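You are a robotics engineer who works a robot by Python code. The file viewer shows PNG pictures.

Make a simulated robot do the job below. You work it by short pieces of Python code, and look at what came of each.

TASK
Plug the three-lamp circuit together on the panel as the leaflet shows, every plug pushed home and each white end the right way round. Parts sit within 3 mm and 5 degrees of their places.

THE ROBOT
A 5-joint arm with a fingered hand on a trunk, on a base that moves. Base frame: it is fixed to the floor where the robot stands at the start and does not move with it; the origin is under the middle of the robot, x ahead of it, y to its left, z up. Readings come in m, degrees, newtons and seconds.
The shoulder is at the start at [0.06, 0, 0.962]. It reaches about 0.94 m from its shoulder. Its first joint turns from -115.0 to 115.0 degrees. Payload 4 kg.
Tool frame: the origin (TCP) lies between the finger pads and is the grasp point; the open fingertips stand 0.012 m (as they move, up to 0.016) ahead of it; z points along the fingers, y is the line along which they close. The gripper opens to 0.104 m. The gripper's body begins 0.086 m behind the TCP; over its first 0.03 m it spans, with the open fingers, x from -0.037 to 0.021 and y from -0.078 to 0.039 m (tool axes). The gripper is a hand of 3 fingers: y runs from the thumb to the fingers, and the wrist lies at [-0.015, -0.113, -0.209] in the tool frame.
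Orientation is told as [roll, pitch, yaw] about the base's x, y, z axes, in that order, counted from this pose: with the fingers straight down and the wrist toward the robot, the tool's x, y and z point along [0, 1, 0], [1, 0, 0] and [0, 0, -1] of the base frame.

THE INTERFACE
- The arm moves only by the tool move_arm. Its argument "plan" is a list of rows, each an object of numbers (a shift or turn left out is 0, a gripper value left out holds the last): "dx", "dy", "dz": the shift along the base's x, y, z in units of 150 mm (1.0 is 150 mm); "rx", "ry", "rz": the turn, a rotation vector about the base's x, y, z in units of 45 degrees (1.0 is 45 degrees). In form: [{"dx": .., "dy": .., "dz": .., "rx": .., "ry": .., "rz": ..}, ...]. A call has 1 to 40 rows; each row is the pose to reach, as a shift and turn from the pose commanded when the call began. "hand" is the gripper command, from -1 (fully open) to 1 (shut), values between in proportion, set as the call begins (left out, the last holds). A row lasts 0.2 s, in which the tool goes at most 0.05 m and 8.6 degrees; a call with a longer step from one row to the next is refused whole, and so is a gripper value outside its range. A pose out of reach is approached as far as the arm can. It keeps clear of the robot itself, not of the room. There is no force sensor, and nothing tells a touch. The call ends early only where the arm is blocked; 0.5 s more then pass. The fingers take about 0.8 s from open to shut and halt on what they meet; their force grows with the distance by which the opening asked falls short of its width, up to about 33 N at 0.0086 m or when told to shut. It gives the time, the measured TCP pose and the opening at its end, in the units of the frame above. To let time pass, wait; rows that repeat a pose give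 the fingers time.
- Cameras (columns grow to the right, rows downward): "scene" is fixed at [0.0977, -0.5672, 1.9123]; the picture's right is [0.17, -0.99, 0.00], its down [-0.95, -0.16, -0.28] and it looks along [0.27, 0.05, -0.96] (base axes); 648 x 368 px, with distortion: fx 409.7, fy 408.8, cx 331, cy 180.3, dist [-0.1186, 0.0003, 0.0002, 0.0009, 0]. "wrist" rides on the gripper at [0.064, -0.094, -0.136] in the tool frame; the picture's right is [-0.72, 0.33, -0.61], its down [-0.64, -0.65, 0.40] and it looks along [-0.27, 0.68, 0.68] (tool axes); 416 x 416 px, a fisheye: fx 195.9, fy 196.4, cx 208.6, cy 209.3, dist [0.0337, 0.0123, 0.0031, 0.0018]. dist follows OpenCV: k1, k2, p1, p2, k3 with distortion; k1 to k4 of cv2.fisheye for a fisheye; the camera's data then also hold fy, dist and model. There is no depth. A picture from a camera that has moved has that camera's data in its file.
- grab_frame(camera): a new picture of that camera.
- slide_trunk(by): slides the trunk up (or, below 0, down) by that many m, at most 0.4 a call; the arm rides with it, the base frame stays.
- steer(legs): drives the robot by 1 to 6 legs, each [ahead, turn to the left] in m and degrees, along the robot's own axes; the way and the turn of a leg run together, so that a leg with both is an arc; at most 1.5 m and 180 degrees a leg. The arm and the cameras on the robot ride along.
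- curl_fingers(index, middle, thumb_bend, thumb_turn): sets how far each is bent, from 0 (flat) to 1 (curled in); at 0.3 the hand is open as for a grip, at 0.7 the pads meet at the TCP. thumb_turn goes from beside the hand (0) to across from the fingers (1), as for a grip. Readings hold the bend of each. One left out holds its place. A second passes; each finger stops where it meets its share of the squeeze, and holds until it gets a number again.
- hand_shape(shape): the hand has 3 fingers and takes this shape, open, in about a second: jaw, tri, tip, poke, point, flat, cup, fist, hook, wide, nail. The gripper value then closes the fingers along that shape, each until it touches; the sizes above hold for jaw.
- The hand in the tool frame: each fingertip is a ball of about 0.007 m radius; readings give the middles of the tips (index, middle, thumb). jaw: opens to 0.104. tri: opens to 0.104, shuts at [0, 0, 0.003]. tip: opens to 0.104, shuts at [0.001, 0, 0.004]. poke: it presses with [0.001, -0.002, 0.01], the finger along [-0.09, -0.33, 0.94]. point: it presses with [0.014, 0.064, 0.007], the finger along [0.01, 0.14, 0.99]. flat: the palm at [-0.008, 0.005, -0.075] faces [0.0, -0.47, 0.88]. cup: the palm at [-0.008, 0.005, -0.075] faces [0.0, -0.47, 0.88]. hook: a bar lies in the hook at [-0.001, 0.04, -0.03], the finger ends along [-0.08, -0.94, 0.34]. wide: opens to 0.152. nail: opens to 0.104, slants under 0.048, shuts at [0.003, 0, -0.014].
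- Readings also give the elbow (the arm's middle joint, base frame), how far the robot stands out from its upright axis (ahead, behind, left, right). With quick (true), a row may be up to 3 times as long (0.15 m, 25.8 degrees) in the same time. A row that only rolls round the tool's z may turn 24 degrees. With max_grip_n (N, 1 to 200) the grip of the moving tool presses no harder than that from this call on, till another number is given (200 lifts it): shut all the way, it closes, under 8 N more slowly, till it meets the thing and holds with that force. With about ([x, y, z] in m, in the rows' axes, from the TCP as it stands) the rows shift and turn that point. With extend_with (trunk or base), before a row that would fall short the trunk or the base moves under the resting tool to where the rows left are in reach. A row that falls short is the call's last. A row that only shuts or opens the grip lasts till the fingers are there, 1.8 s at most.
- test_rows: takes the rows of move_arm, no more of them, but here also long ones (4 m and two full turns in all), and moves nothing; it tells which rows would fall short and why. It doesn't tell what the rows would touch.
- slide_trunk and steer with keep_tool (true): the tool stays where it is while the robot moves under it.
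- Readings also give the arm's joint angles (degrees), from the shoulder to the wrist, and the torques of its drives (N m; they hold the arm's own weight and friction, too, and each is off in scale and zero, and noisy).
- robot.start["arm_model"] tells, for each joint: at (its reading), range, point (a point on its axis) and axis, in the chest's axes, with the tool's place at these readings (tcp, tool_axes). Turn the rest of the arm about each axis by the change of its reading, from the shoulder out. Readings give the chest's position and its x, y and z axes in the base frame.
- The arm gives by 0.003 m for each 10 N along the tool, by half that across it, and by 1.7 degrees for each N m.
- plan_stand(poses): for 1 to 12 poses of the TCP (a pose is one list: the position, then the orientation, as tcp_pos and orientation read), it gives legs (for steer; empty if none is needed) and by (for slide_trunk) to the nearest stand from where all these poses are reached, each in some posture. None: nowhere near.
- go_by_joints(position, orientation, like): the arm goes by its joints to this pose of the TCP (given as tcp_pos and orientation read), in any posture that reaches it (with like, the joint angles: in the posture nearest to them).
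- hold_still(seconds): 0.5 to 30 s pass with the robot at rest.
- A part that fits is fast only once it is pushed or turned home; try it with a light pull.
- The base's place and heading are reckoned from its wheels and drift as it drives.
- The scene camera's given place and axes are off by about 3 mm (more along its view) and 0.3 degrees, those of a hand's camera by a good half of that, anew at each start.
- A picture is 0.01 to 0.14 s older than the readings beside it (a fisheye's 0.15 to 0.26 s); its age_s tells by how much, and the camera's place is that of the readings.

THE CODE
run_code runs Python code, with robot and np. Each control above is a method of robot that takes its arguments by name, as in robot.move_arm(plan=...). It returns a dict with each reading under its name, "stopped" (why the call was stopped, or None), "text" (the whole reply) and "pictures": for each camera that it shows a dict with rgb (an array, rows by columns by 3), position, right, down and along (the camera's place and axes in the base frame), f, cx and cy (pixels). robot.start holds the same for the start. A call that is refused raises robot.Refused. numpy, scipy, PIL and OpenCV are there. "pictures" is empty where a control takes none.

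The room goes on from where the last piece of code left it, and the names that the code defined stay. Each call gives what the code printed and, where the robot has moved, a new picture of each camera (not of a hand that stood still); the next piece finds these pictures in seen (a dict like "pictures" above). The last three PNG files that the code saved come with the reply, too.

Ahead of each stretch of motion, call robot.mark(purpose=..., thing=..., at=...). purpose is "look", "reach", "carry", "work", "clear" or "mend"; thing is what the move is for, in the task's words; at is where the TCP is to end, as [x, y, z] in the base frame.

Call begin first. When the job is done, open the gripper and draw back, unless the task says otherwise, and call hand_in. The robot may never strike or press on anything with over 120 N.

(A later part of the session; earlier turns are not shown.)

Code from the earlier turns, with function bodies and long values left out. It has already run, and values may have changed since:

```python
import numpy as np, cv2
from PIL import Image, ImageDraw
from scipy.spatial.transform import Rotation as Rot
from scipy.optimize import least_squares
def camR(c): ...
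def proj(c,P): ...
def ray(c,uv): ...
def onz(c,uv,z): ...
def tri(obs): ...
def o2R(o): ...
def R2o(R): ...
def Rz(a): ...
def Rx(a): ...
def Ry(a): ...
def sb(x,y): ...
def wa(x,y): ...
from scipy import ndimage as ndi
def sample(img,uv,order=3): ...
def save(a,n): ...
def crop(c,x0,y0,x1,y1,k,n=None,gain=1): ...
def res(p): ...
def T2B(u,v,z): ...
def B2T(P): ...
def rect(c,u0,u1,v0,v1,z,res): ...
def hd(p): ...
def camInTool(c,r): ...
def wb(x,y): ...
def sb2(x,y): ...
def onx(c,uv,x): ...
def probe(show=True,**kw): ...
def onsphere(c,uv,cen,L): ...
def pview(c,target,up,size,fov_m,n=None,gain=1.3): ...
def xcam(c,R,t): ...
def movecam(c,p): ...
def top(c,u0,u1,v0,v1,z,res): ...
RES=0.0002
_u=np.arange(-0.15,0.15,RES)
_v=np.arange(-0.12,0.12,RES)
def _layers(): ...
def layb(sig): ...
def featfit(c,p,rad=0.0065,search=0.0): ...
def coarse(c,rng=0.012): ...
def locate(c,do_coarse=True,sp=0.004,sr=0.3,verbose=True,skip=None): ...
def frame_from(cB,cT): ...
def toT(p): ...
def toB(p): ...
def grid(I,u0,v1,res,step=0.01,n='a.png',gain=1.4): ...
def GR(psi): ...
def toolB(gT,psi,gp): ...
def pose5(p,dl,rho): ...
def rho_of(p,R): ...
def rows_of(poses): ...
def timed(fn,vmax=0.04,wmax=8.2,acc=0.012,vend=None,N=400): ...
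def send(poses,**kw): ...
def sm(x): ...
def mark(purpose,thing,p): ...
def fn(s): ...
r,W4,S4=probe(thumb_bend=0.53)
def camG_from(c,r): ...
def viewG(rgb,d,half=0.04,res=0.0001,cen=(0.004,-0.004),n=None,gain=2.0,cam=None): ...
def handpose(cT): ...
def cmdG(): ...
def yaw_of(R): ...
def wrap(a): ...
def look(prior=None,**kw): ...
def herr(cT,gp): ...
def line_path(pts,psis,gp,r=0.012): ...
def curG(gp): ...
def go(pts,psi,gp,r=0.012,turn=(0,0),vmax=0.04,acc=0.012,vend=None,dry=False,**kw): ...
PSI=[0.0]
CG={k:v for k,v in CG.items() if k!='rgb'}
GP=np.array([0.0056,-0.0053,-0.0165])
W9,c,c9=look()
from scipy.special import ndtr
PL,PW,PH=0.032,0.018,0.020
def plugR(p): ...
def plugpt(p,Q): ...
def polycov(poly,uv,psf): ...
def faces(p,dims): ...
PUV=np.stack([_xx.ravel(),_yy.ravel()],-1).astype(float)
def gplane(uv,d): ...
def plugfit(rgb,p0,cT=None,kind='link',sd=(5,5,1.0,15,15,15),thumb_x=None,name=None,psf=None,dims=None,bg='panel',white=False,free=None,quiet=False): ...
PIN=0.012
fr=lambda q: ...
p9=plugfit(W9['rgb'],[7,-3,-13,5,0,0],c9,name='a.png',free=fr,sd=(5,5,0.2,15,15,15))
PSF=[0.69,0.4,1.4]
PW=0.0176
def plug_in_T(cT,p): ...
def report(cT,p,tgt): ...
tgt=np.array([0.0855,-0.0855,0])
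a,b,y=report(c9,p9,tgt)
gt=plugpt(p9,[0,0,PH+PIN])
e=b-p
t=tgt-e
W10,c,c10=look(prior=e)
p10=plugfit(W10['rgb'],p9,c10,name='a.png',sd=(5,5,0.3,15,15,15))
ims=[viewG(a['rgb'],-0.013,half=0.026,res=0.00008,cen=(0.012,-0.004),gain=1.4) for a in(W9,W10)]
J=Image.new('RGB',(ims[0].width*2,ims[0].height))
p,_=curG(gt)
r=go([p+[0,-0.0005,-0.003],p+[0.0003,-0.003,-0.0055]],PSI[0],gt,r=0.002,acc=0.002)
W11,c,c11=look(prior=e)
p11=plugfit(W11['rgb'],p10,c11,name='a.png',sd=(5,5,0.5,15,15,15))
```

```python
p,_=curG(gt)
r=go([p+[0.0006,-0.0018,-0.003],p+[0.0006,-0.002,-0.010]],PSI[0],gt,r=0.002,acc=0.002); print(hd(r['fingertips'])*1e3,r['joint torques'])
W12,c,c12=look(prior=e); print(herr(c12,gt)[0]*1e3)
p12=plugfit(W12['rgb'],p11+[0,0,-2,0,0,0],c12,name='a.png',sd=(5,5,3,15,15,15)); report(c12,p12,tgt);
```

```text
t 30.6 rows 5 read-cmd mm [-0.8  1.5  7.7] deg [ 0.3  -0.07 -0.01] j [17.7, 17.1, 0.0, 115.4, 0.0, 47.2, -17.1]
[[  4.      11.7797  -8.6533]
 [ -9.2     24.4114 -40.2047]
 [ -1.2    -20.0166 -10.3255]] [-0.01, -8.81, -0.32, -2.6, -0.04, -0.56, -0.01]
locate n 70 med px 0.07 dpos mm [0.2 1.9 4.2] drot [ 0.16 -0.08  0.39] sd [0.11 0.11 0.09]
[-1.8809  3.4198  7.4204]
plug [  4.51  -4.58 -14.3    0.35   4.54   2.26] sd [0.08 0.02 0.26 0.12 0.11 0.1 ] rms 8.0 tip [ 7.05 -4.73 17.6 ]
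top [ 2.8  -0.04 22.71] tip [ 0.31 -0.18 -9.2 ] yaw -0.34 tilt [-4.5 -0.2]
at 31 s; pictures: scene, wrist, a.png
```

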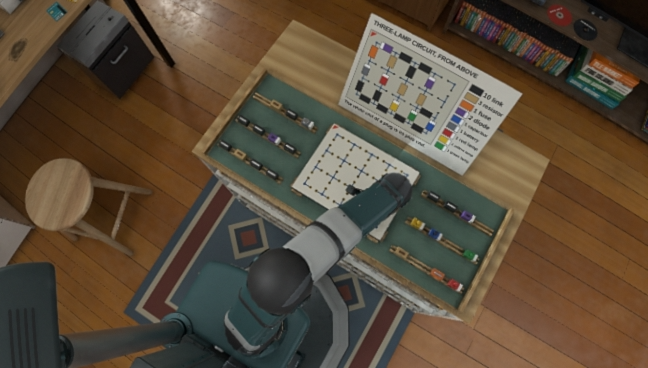

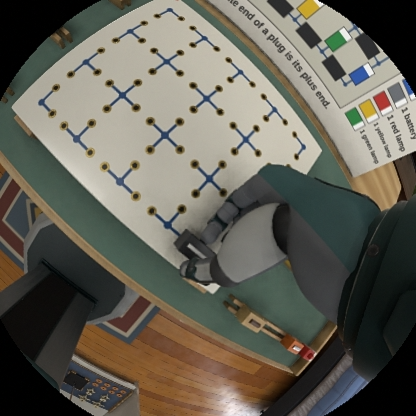

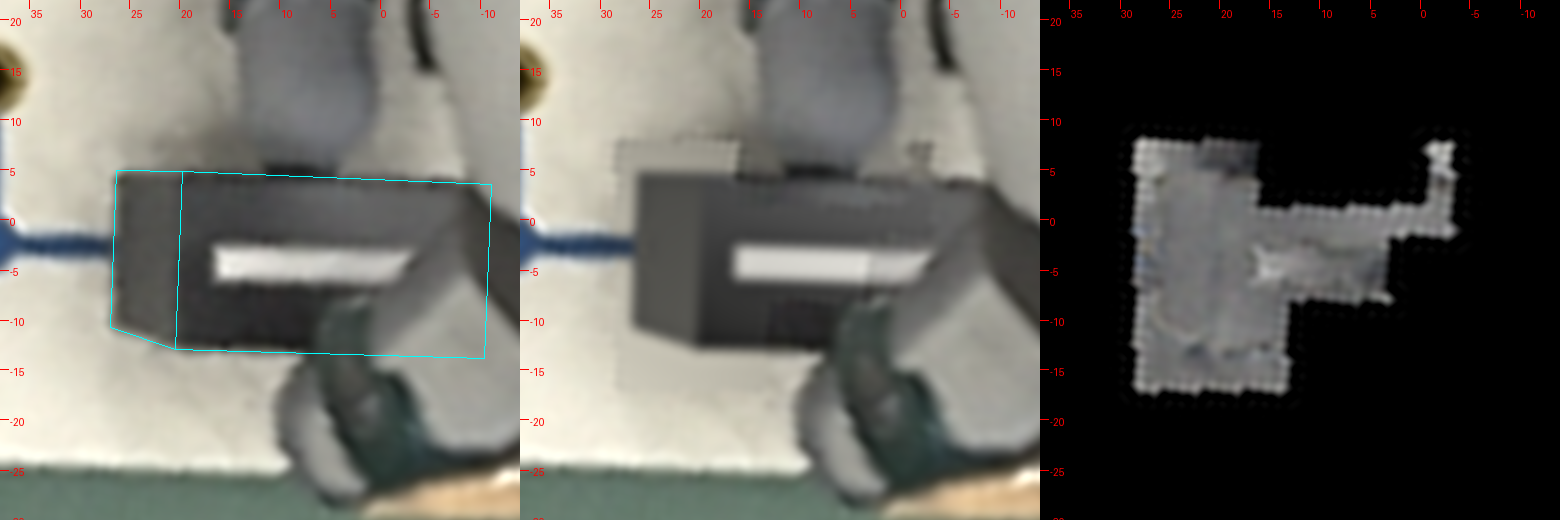

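```python
p,_=curG(gt)
r=go([p+[-0.003,0,-0.005]],PSI[0],gt,r=0.002,acc=0.002); print(hd(r['fingertips'])*1e3,r['joint torques'])
W13,c,c13=look(prior=e+[0,0,0.004]); print(herr(c13,gt)[0]*1e3)
p13=plugfit(W13['rgb'],p12+[0,0,-1,0,-3,0],c13,name='a.png',sd=(5,5,3,15,15,15)); report(c13,p13,tgt);
```

```text
t 31.9 rows 4 read-cmd mm [1.2 1.5 9.1] deg [ 0.81 -0.3  -0.03] j [17.3, 17.1, 0.0, 116.0, 0.0, 46.2, -16.7]
[[  4.1     11.5401  -8.8338]
 [ -9.2     24.4114 -40.2047]
 [  1.5    -20.9182  -9.6275]] [-1.17, -6.63, -0.13, -0.11, -0.03, -0.08, 0.06]
locate n 69 med px 0.07 dpos mm [0.9 1.2 1.3] drot [ 0.6  -0.17  0.29] sd [0.11 0.11 0.09]
[-0.9059  3.9589  8.5312]
plug [  4.99  -5.26 -15.62  -0.38   0.36   2.03] sd [0.09 0.03 0.31 0.11 0.1  0.11] rms 7.6 tip [ 5.19 -5.04 16.38]
top [ 0.26 -0.45 20.14] tip [  0.15   0.09 -11.85] yaw -0.21 tilt [-0.2  1. ]
at 32 s; pictures: scene, wrist, a.png
```

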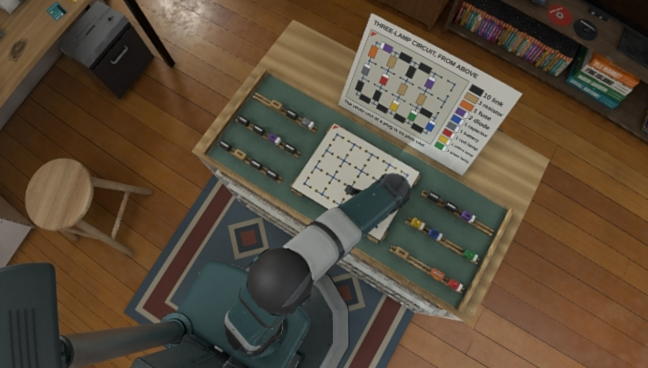

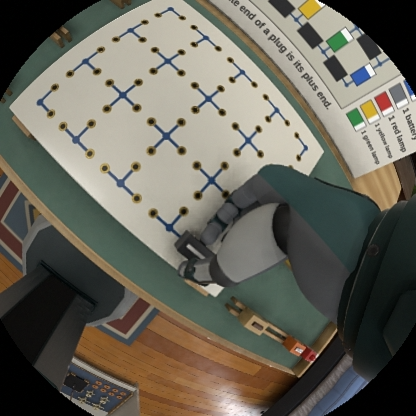

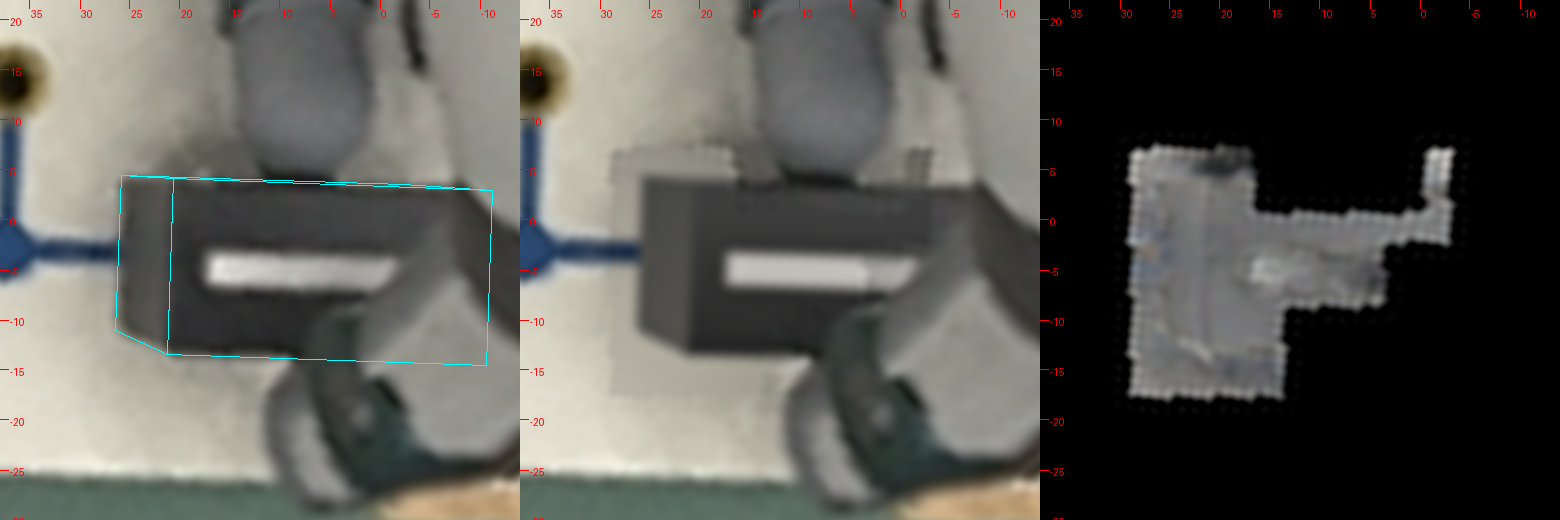

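```python
p,_=curG(gt)
mark("clear","link for the bottom row",toolB(p+[0,0,0.04],0,gt)[0])
r=go([p+[0.001,0,0.0075]],PSI[0],gt,acc=0.004); print(hd(r['fingertips'])*1e3,r['joint torques'])
W14,c,c14=look(prior=e); print(herr(c14,gt)[0]*1e3)
p14=plugfit(W14['rgb'],p13+[0,0,2,0,0,0],c14,sd=(5,5,3,15,15,15)); report(c14,p14,tgt)
r=robot.curl_fingers(thumb_bend=0.52,thumb_turn=0.975); print(hd(r['fingertips'])*1e3,r['grip_width'])
W15,c,c15=look(prior=e); print(herr(c15,gt)[0]*1e3)
p15=plugfit(W15['rgb'],p14,c15,name='a.png',sd=(5,5,3,15,15,15)); report(c15,p15,tgt);
```

```text
t 32.9 rows 3 read-cmd mm [0.  0.3 3.8] deg [ 0.3   0.01 -0.07] j [17.4, 16.7, 0.0, 115.9, 0.0, 47.0, -16.9]
[[  3.8     13.4928  -5.6094]
 [ -8.      25.3489 -39.1225]
 [  1.7    -19.4401  -8.7642]] [-0.02, -13.03, -0.19, -3.57, -0.04, 0.68, -0.03]
locate n 69 med px 0.06 dpos mm [-0.3  0.3 -0.4] drot [ 0.41 -0.16  0.45] sd [0.11 0.11 0.09]
[-2.1445  2.6202  2.8393]
plug [  5.    -4.19 -14.52  -2.51   0.43   1.92] sd [0.1  0.02 0.34 0.12 0.11 0.11] rms 7.8 tip [ 5.22 -2.79 17.45]
top [-0.01 -0.6  20.86] tip [ -0.19   1.02 -11.1 ] yaw 0.07 tilt [-0.3  2.9]
[[  3.8     13.4928  -5.6094]
 [ -9.4     25.3917 -40.3424]
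 [  3.8    -32.0771 -18.9129]] 0.0322
locate n 69 med px 0.07 dpos mm [-0.3  0.7  0.1] drot [ 0.12 -0.09  0.48] sd [0.11 0.11 0.09]
[-2.3306  2.1738  3.3507]
plug [  4.73  -4.13 -13.38  -1.89   0.38   2.46] sd [0.09 0.02 0.3  0.1  0.11 0.08] rms 7.1 tip [ 4.92 -3.07 18.6 ]
top [ 0.11 -0.81 20.22] tip [ -0.07   0.31 -11.76] yaw -0.45 tilt [-0.3  2. ]
at 34 s; pictures: scene, wrist, a.png
```

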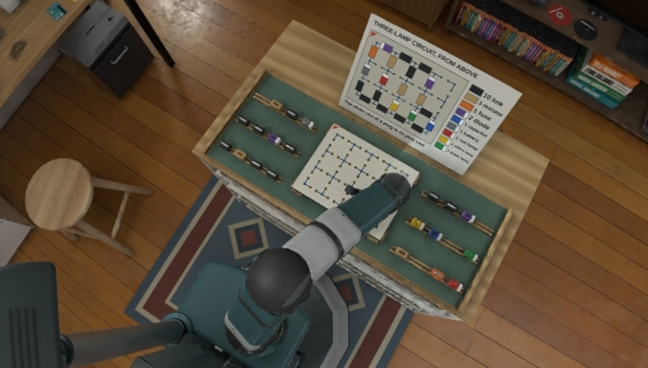

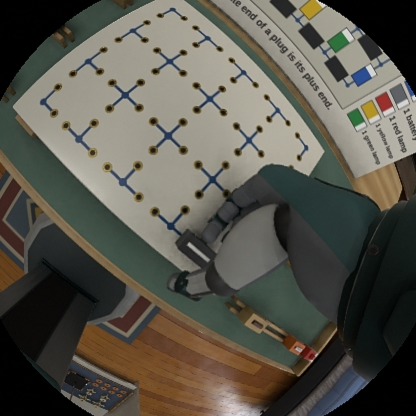

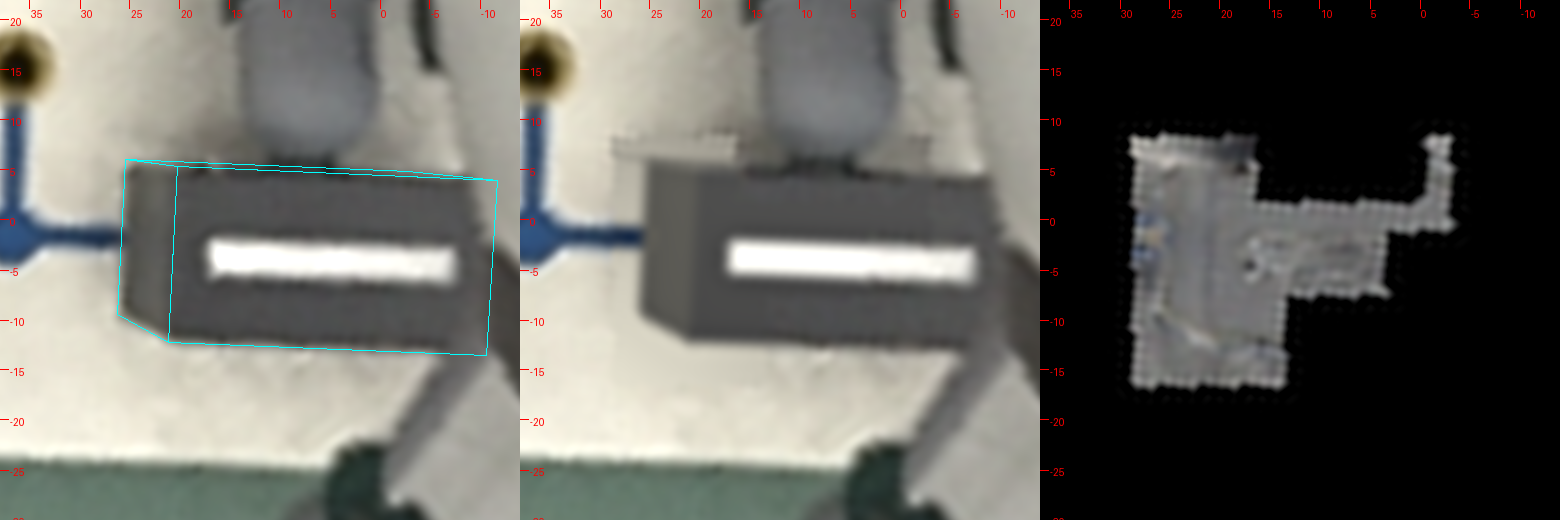

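```python
lib8=r'''
def plugfit(rgb,p0,cT=None,kind='link',sd=(5,5,1.0,15,15,15),name=None,bg='panel',opn=False,quiet=False,white=False,extra=None):
    p0=np.array(p0,float); p=p0.copy(); dims=(PL,PW,PH); psf=PSF
    QF=gplane(PUV,-0.013)*1e3; x,h=QF[:,0],QF[:,1]
    if opn: hm=(x>-3)&~((x<20)&(h<-19))&~((x<6)&(h<-9))
    else: hm=(x>-1)&~((x<17.0)&(h<-8.5))&~((x<12.5)&(h<-5.0))&~((x<7)&(h<0.5))
    hm&=~((x<17.5)&(x>-1.5)&(h>2.5))
    for it in range(3):
        Q=gplane(PUV,p[2]*1e-3)*1e3; xr=Q[:,0]-p[0]; hr=Q[:,1]-p[1]
        m=hm&(xr<24.5)&(np.abs(hr)<12.5+(1.5 if it==0 else 0))&(xr>-13)
        if kind in('res','diode','fuse'): m&=~((xr<(14 if kind=='fuse' else 11))&(np.abs(hr)<5.5))
        if kind in('lamp','cap','battery'): m&=~((xr<(13.5 if kind=='battery' else 10))&(np.abs(hr)<(13 if kind=='battery' else 7.5)))
        if kind in('lamp','cap','battery','diode'): m&=(xr>-7)
        if white: m&=(xr>10)
        if extra is not None: m&=~extra(xr,hr)
        uv=PUV[m]; I=rgb[uv[:,1].astype(int),uv[:,0].astype(int)].astype(float)
        gx,gh=(xr[m]-12)/12,hr[m]/12; B=[np.ones(len(uv)),gx,gh,gh*gx]
        if bg=='panel':
            P=onz(cT,uv,0.); co=[(P[:,1]-_v[0])/RES,(P[:,0]-_u[0])/RES]
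            B+=[ndi.map_coordinates(l,co,order=1) for l in layb(0.00055)]
        elif bg=='rail':
            dv=np.abs(gplane(uv,p[2]*1e-3+0.02)[:,1]-p[1]*1e-3)
            B+=[ndtr((0.0085-dv)/0.0006)*ndtr((dv-0.003)/0.0006),ndtr((0.003-dv)/0.0006)]
        B=np.array(B).T
        def model(p):
            F=faces(p,dims); C={k:polycov(v[0],uv,psf)*v[1] for k,v in F.items()}
            tot=np.clip(sum(C.values()),-0.2,1.2); cols=[C['top'],C['top']*gx,C['top']*gh,C['end']+C['near']+C['far'],C['end']*gh]
            if kind=='link':
                st=polycov(proj(CG,plugpt(p,[(.0125,.0016,-.0003),(.0125,-.0016,-.0003),(-.0125,-.0016,-.0003),(-.0125,.0016,-.0003)])),uv,psf); cols+=[st,st*gx]
            A=np.c_[np.array(cols).T,B*(1-tot)[:,None]]
            k=np.linalg.solve(A.T@A+1e-3*np.eye(A.shape[1]),A.T@I); return A@k
        def resf(q): return np.r_[(model(q)-I).ravel()/5.0,3*(q-p0)/np.array(sd)]
        def rho(z):
            o=np.empty((3,len(z))); t=1+z; o[0]=2*(t**.5-1); o[1]=t**-.5; o[2]=-.5*t**-1.5
            o[0,-6:]=z[-6:]; o[1,-6:]=1; o[2,-6:]=0; return o
        starts=[p] if it else [p+[a,b,0,0,0,0] for a in(-1.5,0,1.5) for b in(-1.5,0,1.5)]
        st0=min(starts,key=lambda q:np.sum(np.sqrt(1+resf(q)[:-6]**2)))
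        f=least_squares(resf,st0,loss=rho,jac=lambda q:np.stack([(resf(q+e)-resf(q-e))/0.06 for e in np.eye(6)*0.03],-1),max_nfev=25)
        p=f.x
    M=model(p); tip=plugpt(p,[0,0,PH+PIN])*1e3; FIT['rms']=np.std(M-I)
    if not quiet: print('plug',np.round(p,2),'rms %.1f'%FIT['rms'],'tip',np.round(tip,2))
    if name:
        syn=rgb.copy().astype(float); syn[uv[:,1].astype(int),uv[:,0].astype(int)]=M
        df=np.zeros_like(syn); df[uv[:,1].astype(int),uv[:,0].astype(int)]=70+1.5*(I-M)
        ims=[viewG(a,p[2]*1e-3,half=0.026,res=0.00013,cen=(0.012,-0.004),gain=1.4) for a in(rgb,rgb,df)]
        D=ImageDraw.Draw(ims[1])
        for k,(poly,vis) in faces(p,dims).items():
            if vis:
                q=gplane(poly,p[2]*1e-3); xy=[((0.038-a[0])/0.00013,(0.022-a[1])/0.00013) for a in q]; D.line(xy+xy[:1],fill='cyan')
        J=Image.new('RGB',(ims[0].width*3,ims[0].height))
        for i,a in enumerate(ims): J.paste(a,(i*ims[0].width,0))
        J.save(name)
    return p
FIT={}
ST={}
E_RACK=np.array([-0.0027,0.0028,0.003]); E_PAN=np.array([-0.0026,0.0015,0.0032]); YE=0.55
ZSAFE=0.055
def hand_ax(psi): return GR(psi)[:,0],GR(psi)[:,1]
def to_rack(name,kind,uv,psi=0,zs=None,lift_h=0.003):
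    ST.clear(); ST.update(name=name,kind=kind,src=np.array([uv[0]*1e-3,uv[1]*1e-3,0.008]),psi0=psi)
    p,_=curG(GP); X,Hh=hand_ax(PSI[0]); zs=zs or ZSAFE
    t=ST['src']-E_RACK+hand_ax(psi)[1]*0.0025
    hov=t+[0,0,0.024 if kind in('link','res','diode','fuse') else 0.028]
    a=p+Hh*lift_h+[0,0,0.003]
    mark("reach",name,toolB(t,psi,GP)[0])
    r=go([a,[a[0],a[1],zs],[t[0],t[1],zs],hov],psi-YE,GP,r=[0.002,0.02,0.02],turn=(0.03,0.005),vend=lambda rem,m:0.003+0.8*m)
    print('tips',np.round(hd(r['fingertips'])[[0,2]]*1e3,1).tolist())
    return r
def see_rack(name='a.png',usepanel=True):
    W=robot.grab_frame(camera='wrist')['pictures']['wrist']; R,t=cmdG(); t=t+E_RACK; R=Rz(YE)@R; cT=None
    if usepanel:
        c=xcam(dict(CG,rgb=W['rgb']),R.T,-R.T@t); cT=locate(c,do_coarse=False,sp=0.002,sr=0.15)
        if cT is not None and cT['nf']>=10: R,t=handpose(cT); print('e by panel',np.round(herr(cT,GP)[0]*1e3,2))
        else: cT=None
    g=R.T@(ST['src']-t)*1e3; rv=np.degrees(Rot.from_matrix(R.T@GR(ST['psi0'])).as_rotvec())
    p=plugfit(W['rgb'],np.r_[g,rv],kind=ST['kind'],bg='rail',opn=True,sd=(5,5,0.3 if cT is not None else 0.7,0.3,0.3,1.0),name=name,white=(ST['psi0']==180))
    print('plug minus expected',np.round(p-np.r_[g,rv],2))
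    Rc,tc=cmdG(); ST['srcC']=Rc@(p[:3]*1e-3)+tc; ST['Wr']=W; ST['cr']=cT
    print('e by plug',np.round((ST['src']-ST['srcC'])*1e3,2))
    return p
def grasp(gap=-0.0003,close=0.63):
    t=ST['srcC']-[0,0,0.0005]; X,Hh=hand_ax(ST['psi0'])
    r=go([t+Hh*0.0025+[0,0,0.012],t+Hh*0.0025+[0,0,0.001],t+Hh*gap],PSI[0],GP,r=[0.006,0.002],vend=lambda rem,m:0.002+0.6*rem)
    r=robot.curl_fingers(thumb_bend=close); ST['tips_grip']=hd(r['fingertips'])
    print('grip',r['grip_width'],np.round(hd(r['fingertips'])[[0,2]]*1e3,1).tolist())
    return r
PEXP=np.array([6.3,-3.3,-13.0,5.5,-0.5,0.0])
def carry(uv,psi,zs=None,zh=0.008):
    ST['tgt']=np.array([uv[0]*1e-3,uv[1]*1e-3,0]); ST['psi1']=psi; zs=zs or ZSAFE
    gt=plugpt(PEXP,[0,0,PH+PIN]); p,_=curG(gt); t=ST['tgt']-E_PAN+[0,0,zh]; z=zs-0.032
    mark("carry",ST['name'],toolB(t,psi,gt)[0])
    r=go([[p[0],p[1],z],[t[0],t[1],z],t],psi-YE+PEXP[5],gt,r=[0.018,0.012],turn=(0.025,0.005),vend=lambda rem,m:0.003+0.7*m)
    ST['tips']=hd(r['fingertips']); print('carry',r['grip_width'],np.round(ST['tips'][[0,2]]*1e3,1).tolist(),r['joint torques']); ST['tq']=np.array(r['joint torques'])
    return r
def see_hover(name='b.png',dsd=0.7,**kw):
    W,c,cT=look(prior=E_PAN,do_coarse=True); ST['Wh']=W; ST['ch']=cT
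    p=plugfit(W['rgb'],PEXP,cT,kind=ST['kind'],sd=(5,5,dsd,10,10,10),name=name,white=(ST['psi0']==180),**kw)
    a,b,y=report(cT,p,ST['tgt']); gt=plugpt(p,[0,0,PH+PIN])
    ST.update(p=p,gt=gt,e=b-curG(gt)[0],dyaw=-wrap(y-ST['psi1']),lean=a-b)
    print('e',np.round(ST['e']*1e3,2),'dyaw %.2f'%ST['dyaw'])
    return p
def insert(over=0.0085,back=0.007,stop=False):
    gt=ST['gt']; t=ST['tgt']-ST['e']; p,_=curG(gt)
    up=-Rz(ST['dyaw'])@ST['lean']*0.85; up[2]=0
    z0=(p-t)[2]; zend=-PIN-over
    mark("work",ST['name']+" (plug in)",toolB(t+up+[0,0,zend],PSI[0]+ST['dyaw'],gt)[0])
    pts=[t+[0,0,min(z0-0.002,0.005)],t+[0,0,-0.001],t+up*0.9+[0,0,-0.007],t+up+[0,0,zend]]
    ps=go(pts,PSI[0]+ST['dyaw'],gt,r=0.002,turn=(0,0.022),vmax=0.004,acc=0.002,dry=True) if abs(ST['dyaw'])<0 else None
    p0=p; Q,L=line_path([p0]+pts,None,gt,0.002); l1=np.linalg.norm(pts[0]-p0); ps0=PSI[0]; ps1=ps0+ST['dyaw']
    def fn(s):
        l=s*L[-1]; return toolB(np.array([np.interp(l,L,Q[:,k]) for k in range(3)]),ps0+(ps1-ps0)*sm(l/l1),gt)
    ps=timed(fn,vmax=0.04,acc=0.003,vend=lambda rem,m:0.003+0.002*(m>l1+0.006))
    if not stop: ps=ps+[ps[-1],toolB(pts[-1]+[0,0,back*.5],ps1,gt),toolB(pts[-1]+[0,0,back],ps1,gt)]
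    r=send(ps); PSI[0]=ps1
    print('insert',r['grip_width'],np.round(hd(r['fingertips'])[[0,2]]*1e3,1).tolist(),'dtq',np.round(np.array(r['joint torques'])-ST['tq'],1))
    return r
def see_seat(name='c.png',opn=False,**kw):
    W,c,cT=look(prior=ST['e'],do_coarse=True); ST['Ws']=W; ST['cs']=cT
    R,t=handpose(cT); g=R.T@(ST['tgt']+[0,0,0.02]-t)*1e3; rv=np.degrees(Rot.from_matrix(R.T@GR(ST['psi1'])).as_rotvec())
    p=plugfit(W['rgb'],np.r_[g,rv],cT,kind=ST['kind'],sd=(5,5,4,10,10,10),name=name,opn=opn,white=(ST['psi0']==180),**kw)
    a,b,y=report(cT,p,ST['tgt']); print('hand e',np.round(herr(cT,ST['gt'])[0]*1e3,2),'seat d expected %.1f'%g[2])
    return a-ST['tgt']
def release():
    p,_=curG(GP); mark("clear",ST['name'],toolB([p[0],p[1],ZSAFE],PSI[0],GP)[0])
    r=robot.curl_fingers(thumb_bend=0.52); return r
'''
open('lib8.py','w').write(lib8); exec(lib8)
r=to_rack("second link","link",(205,70))
p=see_rack()
```

```text
t 36.5 rows 10 read-cmd mm [0.4 0.5 4.1] deg [-0.1  0.   0. ] j [24.6, 45.8, 0.0, 66.6, 0.0, 67.7, -22.0]
tips [[4.4, 12.2, -6.7], [3.5, -28.1, -16.4]]
locate n 32 med px 0.07 dpos mm [-0.3  0.9  0.3] drot [-0.16  0.15 -0.04] sd [0.23 0.26 0.22]
e by panel [-3.34  3.18  3.19]
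plug [ 4.89 -8.31  8.02 -0.02  0.12  0.1 ] rms 5.3 tip [ 4.96 -8.3  40.02]
plug minus expected [-0.01 -0.2   0.31  0.13  0.27  0.14]
e by plug [-3.38  3.32  3.52]
at 36 s; pictures: scene, wrist, a.png
```

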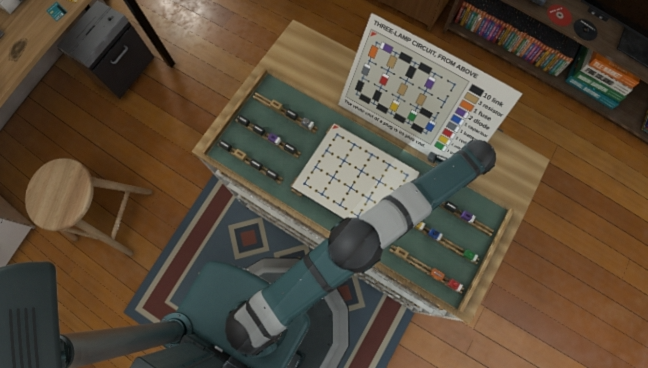

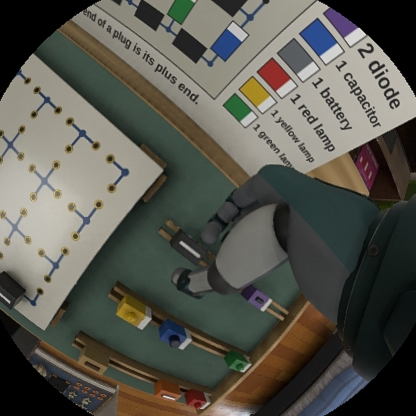

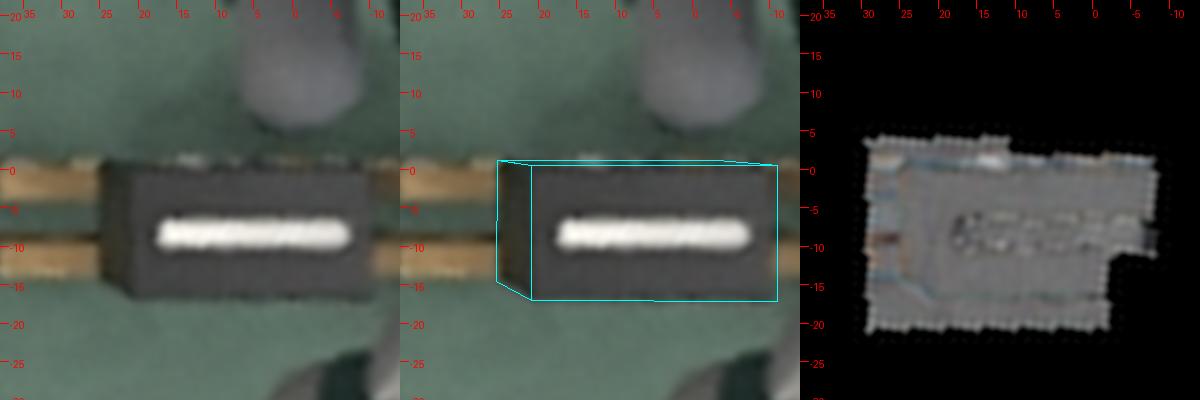

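```python
def index_front(rgb,d=-0.007):
    hs=np.arange(-0.001,0.012,0.0001); best=[]
    for x in np.arange(0.003,0.0091,0.001):
        I=sample(rgb,proj(CG,np.stack([hs*0+x,hs,hs*0+d],-1))); g=(I[:,1]-(I[:,0]+I[:,2])/2)/(I.sum(1)/3+5)
        g=ndi.gaussian_filter1d(g,3); lo=g[-20:].mean(); k=np.argmax(g); hi=g[k]
        j=k+np.argmax(g[k:]<(lo+hi)/2); best.append(hs[j])
    return np.min(best),np.round(np.array(best)*1e3,1)
print(index_front(W4['rgb']),index_front(ST['Wr']['rgb']))
ims=[viewG(a['rgb'],-0.008,half=0.026,res=0.00008,cen=(0.008,0.015),gain=1.8) for a in(W4,ST['Wr'])]
J=Image.new('RGB',(ims[0].width*2,ims[0].height)); J.paste(ims[0],(0,0)); J.paste(ims[1],(ims[0].width,0)); J.save('a.png')
GP=np.array([0.0056,-0.0040,-0.0155])
r=grasp()
Wg=robot.grab_frame(camera='wrist')['pictures']['wrist']
plugfit(Wg['rgb'],[5.6,-4,-14,0,0,0],bg='rail',sd=(5,5,0.7,10,10,10),name='c.png')
r=carry((28.5,-85.5),0)
p=see_hover()
```

```text
(np.float64(0.004100000000000002), array([5.1, 4.5, 4.1, 4.3, 4.7, 5. , 5.2])) (np.float64(0.005200000000000002), array([5.6, 5.5, 5.2, 5.3, 5.5, 5.9, 6.4]))
t 37.7 rows 5 read-cmd mm [0.6 0.3 4. ] deg [-0.1  0.   0. ] j [24.8, 46.5, 0.0, 69.4, 0.0, 64.1, -22.2]
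grip 0.0168 [[4.3, 14.2, -5.7], [4.3, -16.8, -8.9]]
plug [  5.19  -3.29 -14.18   1.55   0.77   1.02] rms 3.9 tip [ 5.63 -4.15 17.81]
t 41.9 rows 12 read-cmd mm [-0.7  0.2  4.2] deg [-0.1  0.   0. ] j [9.9, 13.9, 0.0, 116.3, 0.0, 49.8, -7.4]
carry 0.0156 [[3.5, 15.7, -1.8], [7.0, -14.3, -7.4]] [0.19, -12.98, -0.26, -5.43, -0.03, -0.12, 0.06]
locate n 54 med px 0.07 dpos mm [-0.8  0.1  0.5] drot [-0.14 -0.07  0.53] sd [0.18 0.19 0.13]
plug [  7.32  -2.59 -11.1    4.29  -3.01   6.81] rms 25.5 tip [ 5.79 -5.08 20.76]
top [-1.75  4.07 38.53] tip [-0.17  1.51  6.67] yaw -6.83 tilt [ 2.8 -4.6]
e [-3.02  1.72  3.78] dyaw 6.83
at 42 s; pictures: scene, wrist, a.png, c.png, b.png
```

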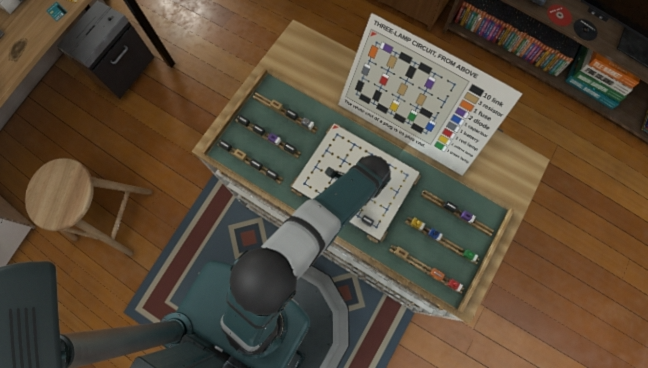

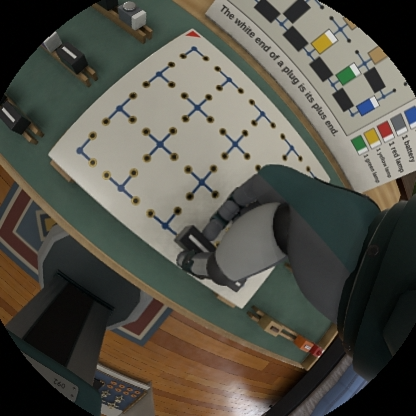

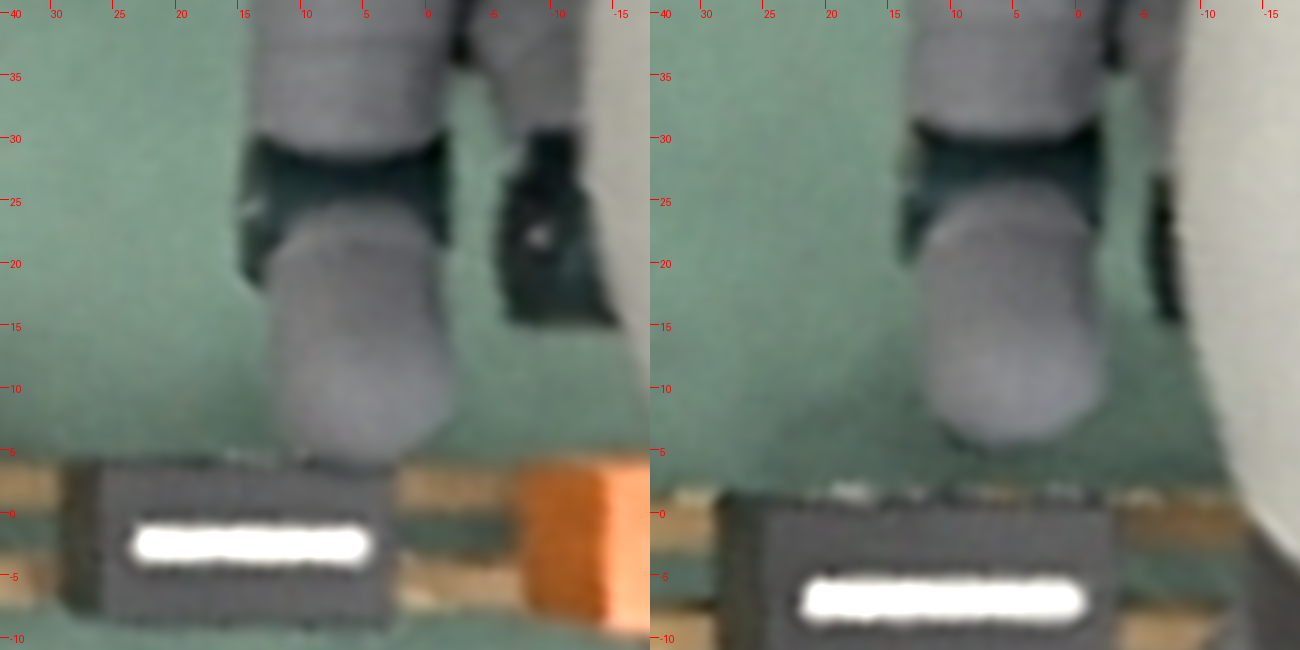

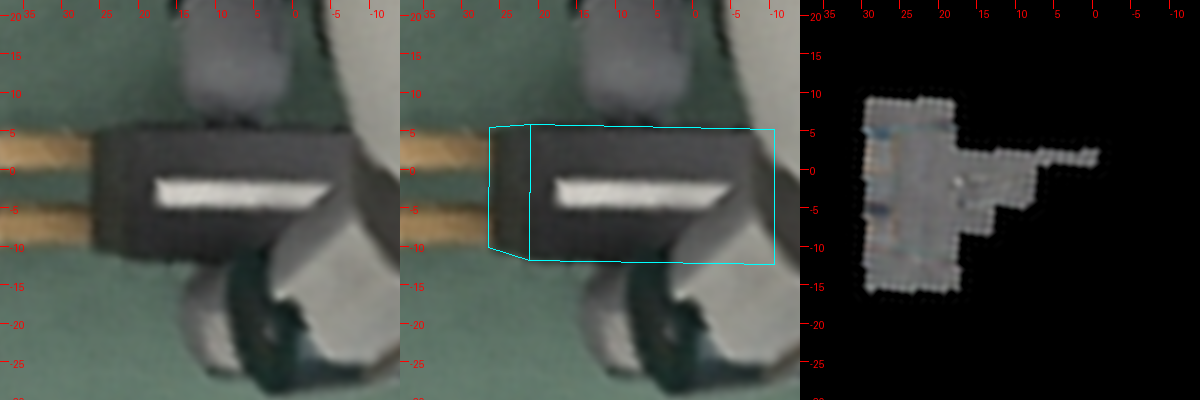

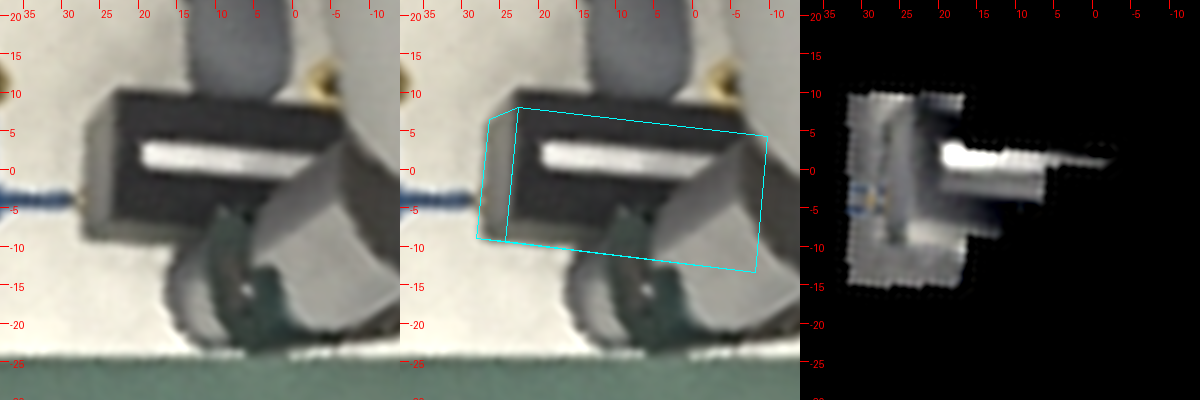

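```python
def guess_from_tips(T):
    T=T*1e3; i,t=T[0],T[2]; roll=np.degrees(np.arctan2(i[2]-t[2],i[1]-t[1])); mid=(i+t)/2
    return np.array([mid[0]+2.0,mid[1]-0.3+6*np.sin(np.radians(roll)),mid[2]-6.0,roll,-1,2.0])
g0=guess_from_tips(ST['tips']); print(g0)
cT=ST['ch']; W=ST['Wh']
for d in (-10.5,):
    p=plugfit(W['rgb'],np.r_[g0[:2],d,g0[3],-1,5],cT,sd=(5,5,0.7,20,10,10),name='b.png'); report(cT,p,ST['tgt'])
    p=plugfit(W['rgb'],p,cT,sd=(5,5,2,20,10,10),name='b.png'); report(cT,p,ST['tgt'])
viewG(W['rgb'],-0.0105,half=0.03,res=0.00006,cen=(0.010,0.0),gain=1.5,n='a.png');
```

```text
[  7.25     1.5144 -10.5984  10.6025  -1.       2.    ]
plug [  7.25   0.91 -12.07  13.65  -1.95   4.98] rms 6.2 tip [ 6.5  -6.68 19.01]
top [-1.68  7.58 39.49] tip [-0.89 -0.08  8.43] yaw -5.03 tilt [  1.4 -13.9]
plug [  7.75   0.96 -13.89  13.31  -2.19   4.91] rms 6.0 tip [ 6.86 -6.44 17.23]
top [-2.18  7.64 41.3 ] tip [-1.25  0.15 10.2 ] yaw -4.96 tilt [  1.7 -13.5]
at 42 s; pictures: b.png, a.png
```

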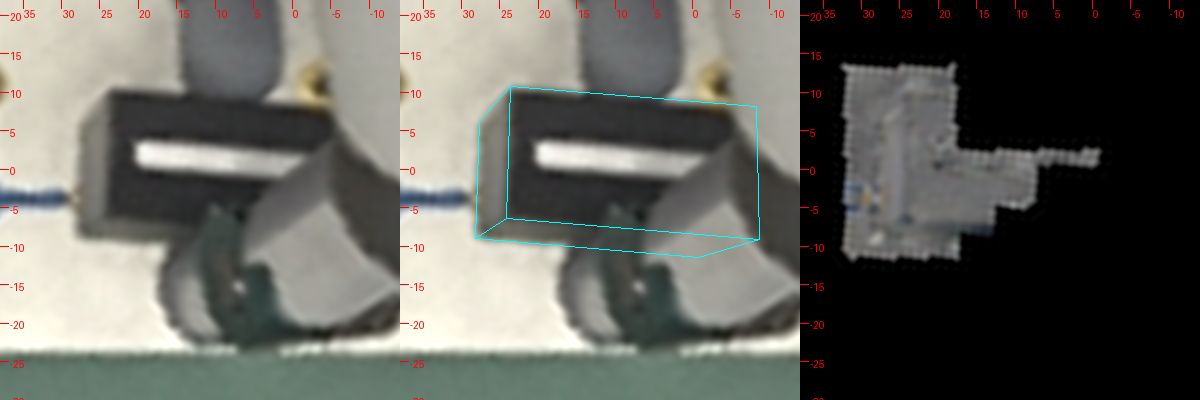

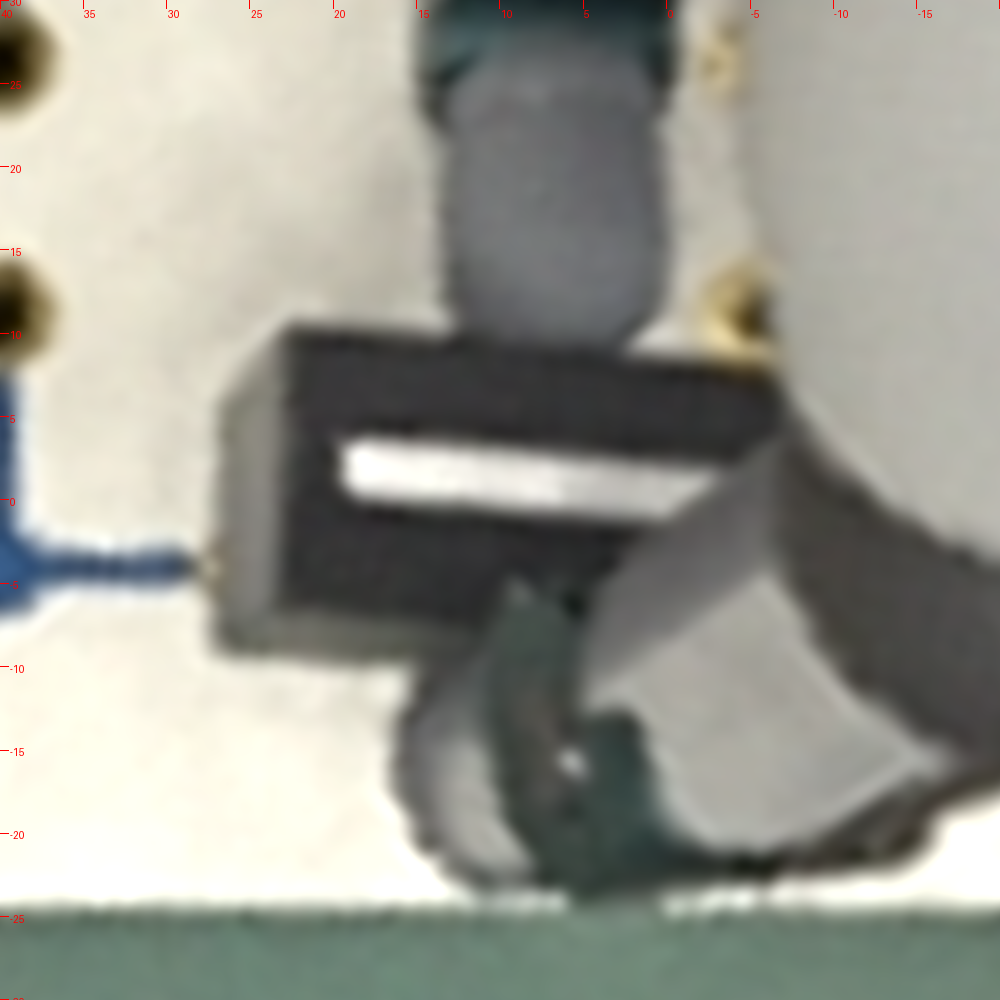

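```python
p=plugfit(W['rgb'],[7.25,0.9,-11.5,13.6,-2,5],cT,sd=(5,5,0.5,20,10,10))
def adopt(cT,p):
    a,b,y=report(cT,p,ST['tgt']); gt=plugpt(p,[0,0,PH+PIN])
    ST.update(p=p,gt=gt,e=b-curG(gt)[0],dyaw=-wrap(y-ST['psi1']),lean=a-b)
adopt(cT,p)
gt=ST['gt']; t=ST['tgt']-ST['e']; up=-Rz(ST['dyaw'])@ST['lean']*0.85; up[2]=0; print(up)
mark("work","second link (plug in)",toolB(t+up+[0,0,-0.02],0,gt)[0])
r=go([t+[0,0,0.005],t+[0,0,-0.0015],t+up*0.85+[0,0,-0.006]],PSI[0]+ST['dyaw'],gt,r=0.002,turn=(0,0.012),acc=0.003,vend=lambda rem,m:0.003+0*m)
print(r['grip_width'],np.round(hd(r['fingertips'])[[0,2]]*1e3,1).tolist(),'dtq',np.round(np.array(r['joint torques'])-ST['tq'],1))
W,c,cT=look(prior=ST['e']); g0=guess_from_tips(hd(r['fingertips'])); print(g0)
p=plugfit(W['rgb'],np.r_[g0[:4],-1,4],cT,sd=(5,5,0.7,20,10,10),name='b.png'); report(cT,p,ST['tgt']);
```

```text
plug [  7.29   0.92 -12.24  13.61  -1.98   4.97] rms 6.2 tip [ 6.53 -6.65 18.84]
top [-1.73  7.58 39.66] tip [-0.92 -0.06  8.59] yaw -5.02 tilt [  1.4 -13.8]
[ 0.0012 -0.0064  0.    ]
t 45.1 rows 14 read-cmd mm [-1.2  3.1  5.9] deg [ 0.31 -0.14  0.1 ] j [9.8, 14.7, 0.0, 117.5, 0.0, 47.6, -12.3]
0.0164 [[2.7, 14.7, -5.1], [6.2, -15.0, -8.0]] dtq [ 0.2  1.9  0.1  3.2 -0.   1.  -0.1]
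locate n 52 med px 0.07 dpos mm [0.4 1.6 0.9] drot [ 0.1  -0.12  0.5 ] sd [0.16 0.16 0.13]
[  6.45     0.1615 -12.5503   5.707   -1.       2.    ]
plug [  7.4   -0.74 -13.29   4.9   -0.53   4.82] rms 5.3 tip [ 7.21 -3.48 18.59]
top [ 0.47  2.74 27.16] tip [ 0.95  0.08 -4.73] yaw 0.15 tilt [ 0.9 -4.8]
at 45 s; pictures: scene, wrist, b.png
```

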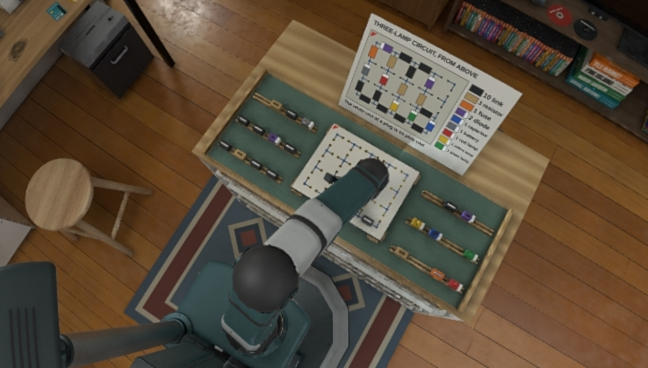

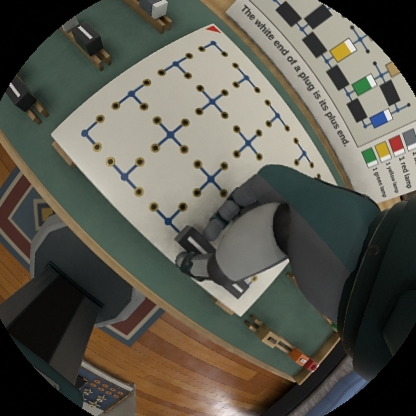

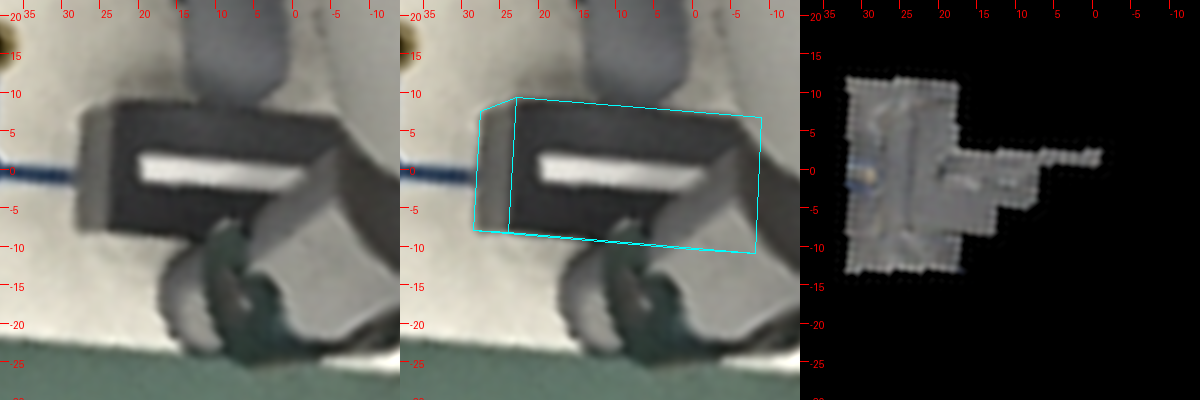

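```python
p,_=curG(gt); q=p+[-0.001,-0.0018,-0.0145]
ps=go([p+[-0.0005,-0.0016,-0.004],q],PSI[0],gt,r=0.002,acc=0.003,vend=lambda rem,m:0.005+0*m,dry=True)
ps+= [ps[-1],toolB(q+[0,0,0.0035],PSI[0],gt),toolB(q+[0,0,0.007],PSI[0],gt)]
r=send(ps); print(r['grip_width'],np.round(hd(r['fingertips'])[[0,2]]*1e3,1).tolist(),'dtq',np.round(np.array(r['joint torques'])-ST['tq'],1))
a=see_seat()
```

```text
t 47.0 rows 8 read-cmd mm [0.2 3.6 6.3] deg [ 0.9  -0.01 -0.06] j [9.8, 14.8, 0.0, 118.5, 0.0, 45.8, -12.2]
0.0174 [[2.7, 14.7, -5.1], [6.7, -17.8, -8.6]] dtq [-1.3  4.8 -0.2  4.6  0.   1.5 -0.1]
locate n 53 med px 0.05 dpos mm [1.  0.5 0.9] drot [ 1.1  -0.22  0.36] sd [0.14 0.13 0.11]
plug [  7.18  -2.4  -17.33   3.47   0.44   4.69] rms 4.4 tip [ 7.5  -4.32 14.61]
top [ 0.71  0.63 23.7 ] tip [ 0.67 -0.7  -8.28] yaw 0.13 tilt [-0.1 -2.4]
hand e [-1.23  6.12  4.73] seat d expected -13.7
at 47 s; pictures: scene, wrist, c.png
```

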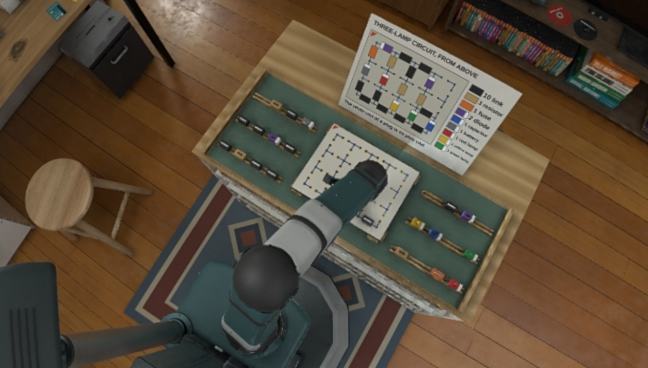

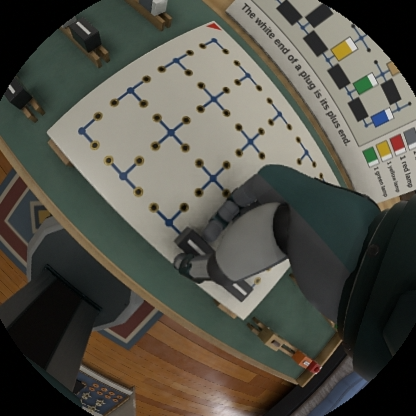

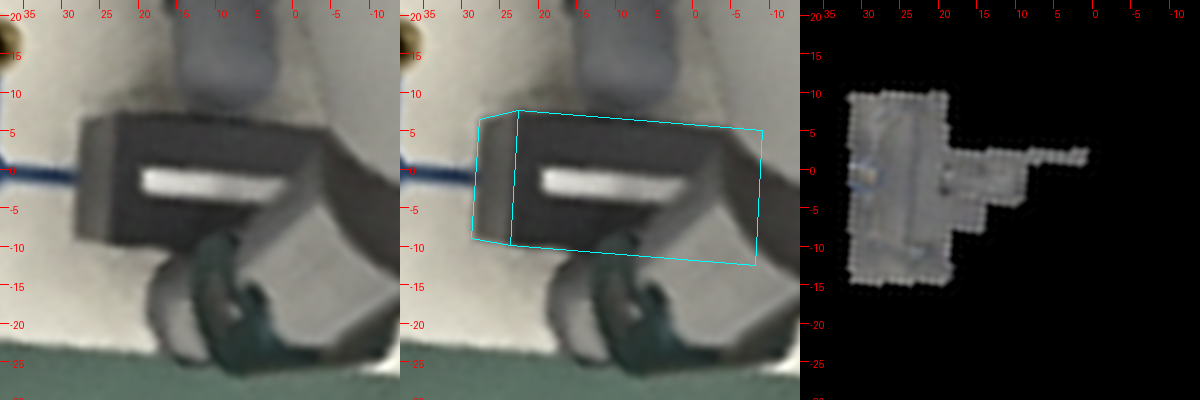

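```python
p,_=curG(gt); mark("mend","second link (not yet home)",toolB(p+[0,0.005,0.004],PSI[0],gt)[0])
r=go([p+[0.001,0.0045,0.0035]],PSI[0],gt,acc=0.003); print(r['grip_width'],np.round(hd(r['fingertips'])[[0,2]]*1e3,1).tolist(),'dtq',np.round(np.array(r['joint torques'])-ST['tq'],1))
r=robot.curl_fingers(thumb_bend=0.52); print(r['grip_width'],np.round(hd(r['fingertips'])[[0,2]]*1e3,1).tolist(),'dtq',np.round(np.array(r['joint torques'])-ST['tq'],1))
a=see_seat(opn=True)
```

```text
t 48.1 rows 3 read-cmd mm [-0.6 -1.2  5. ] deg [ 0.31 -0.14  0.1 ] j [9.7, 15.3, 0.0, 117.7, 0.0, 46.8, -12.3]
0.0176 [[3.1, 14.6, -3.8], [5.4, -17.3, -8.1]] dtq [ 0.7  1.2  0.  -0.  -0.  -0.1 -0.1]
0.0325 [[3.1, 14.5, -4.0], [5.4, -30.2, -19.0]] dtq [-0.1  0.4  0.   0.6 -0.   0.   0. ]
locate n 52 med px 0.06 dpos mm [ 0.6 -0.5 -0.5] drot [-0.07 -0.07  0.59] sd [0.15 0.15 0.12]
plug [  8.36  -3.35 -17.12  -0.14  -0.38   5.3 ] rms 7.5 tip [ 8.15 -3.28 14.88]
top [-0.15  0.26 25.53] tip [ 0.09  0.3  -6.46] yaw -0.24 tilt [0.4 0.1]
hand e [-2.06  1.55  3.36] seat d expected -11.6
at 49 s; pictures: scene, wrist, c.png
```

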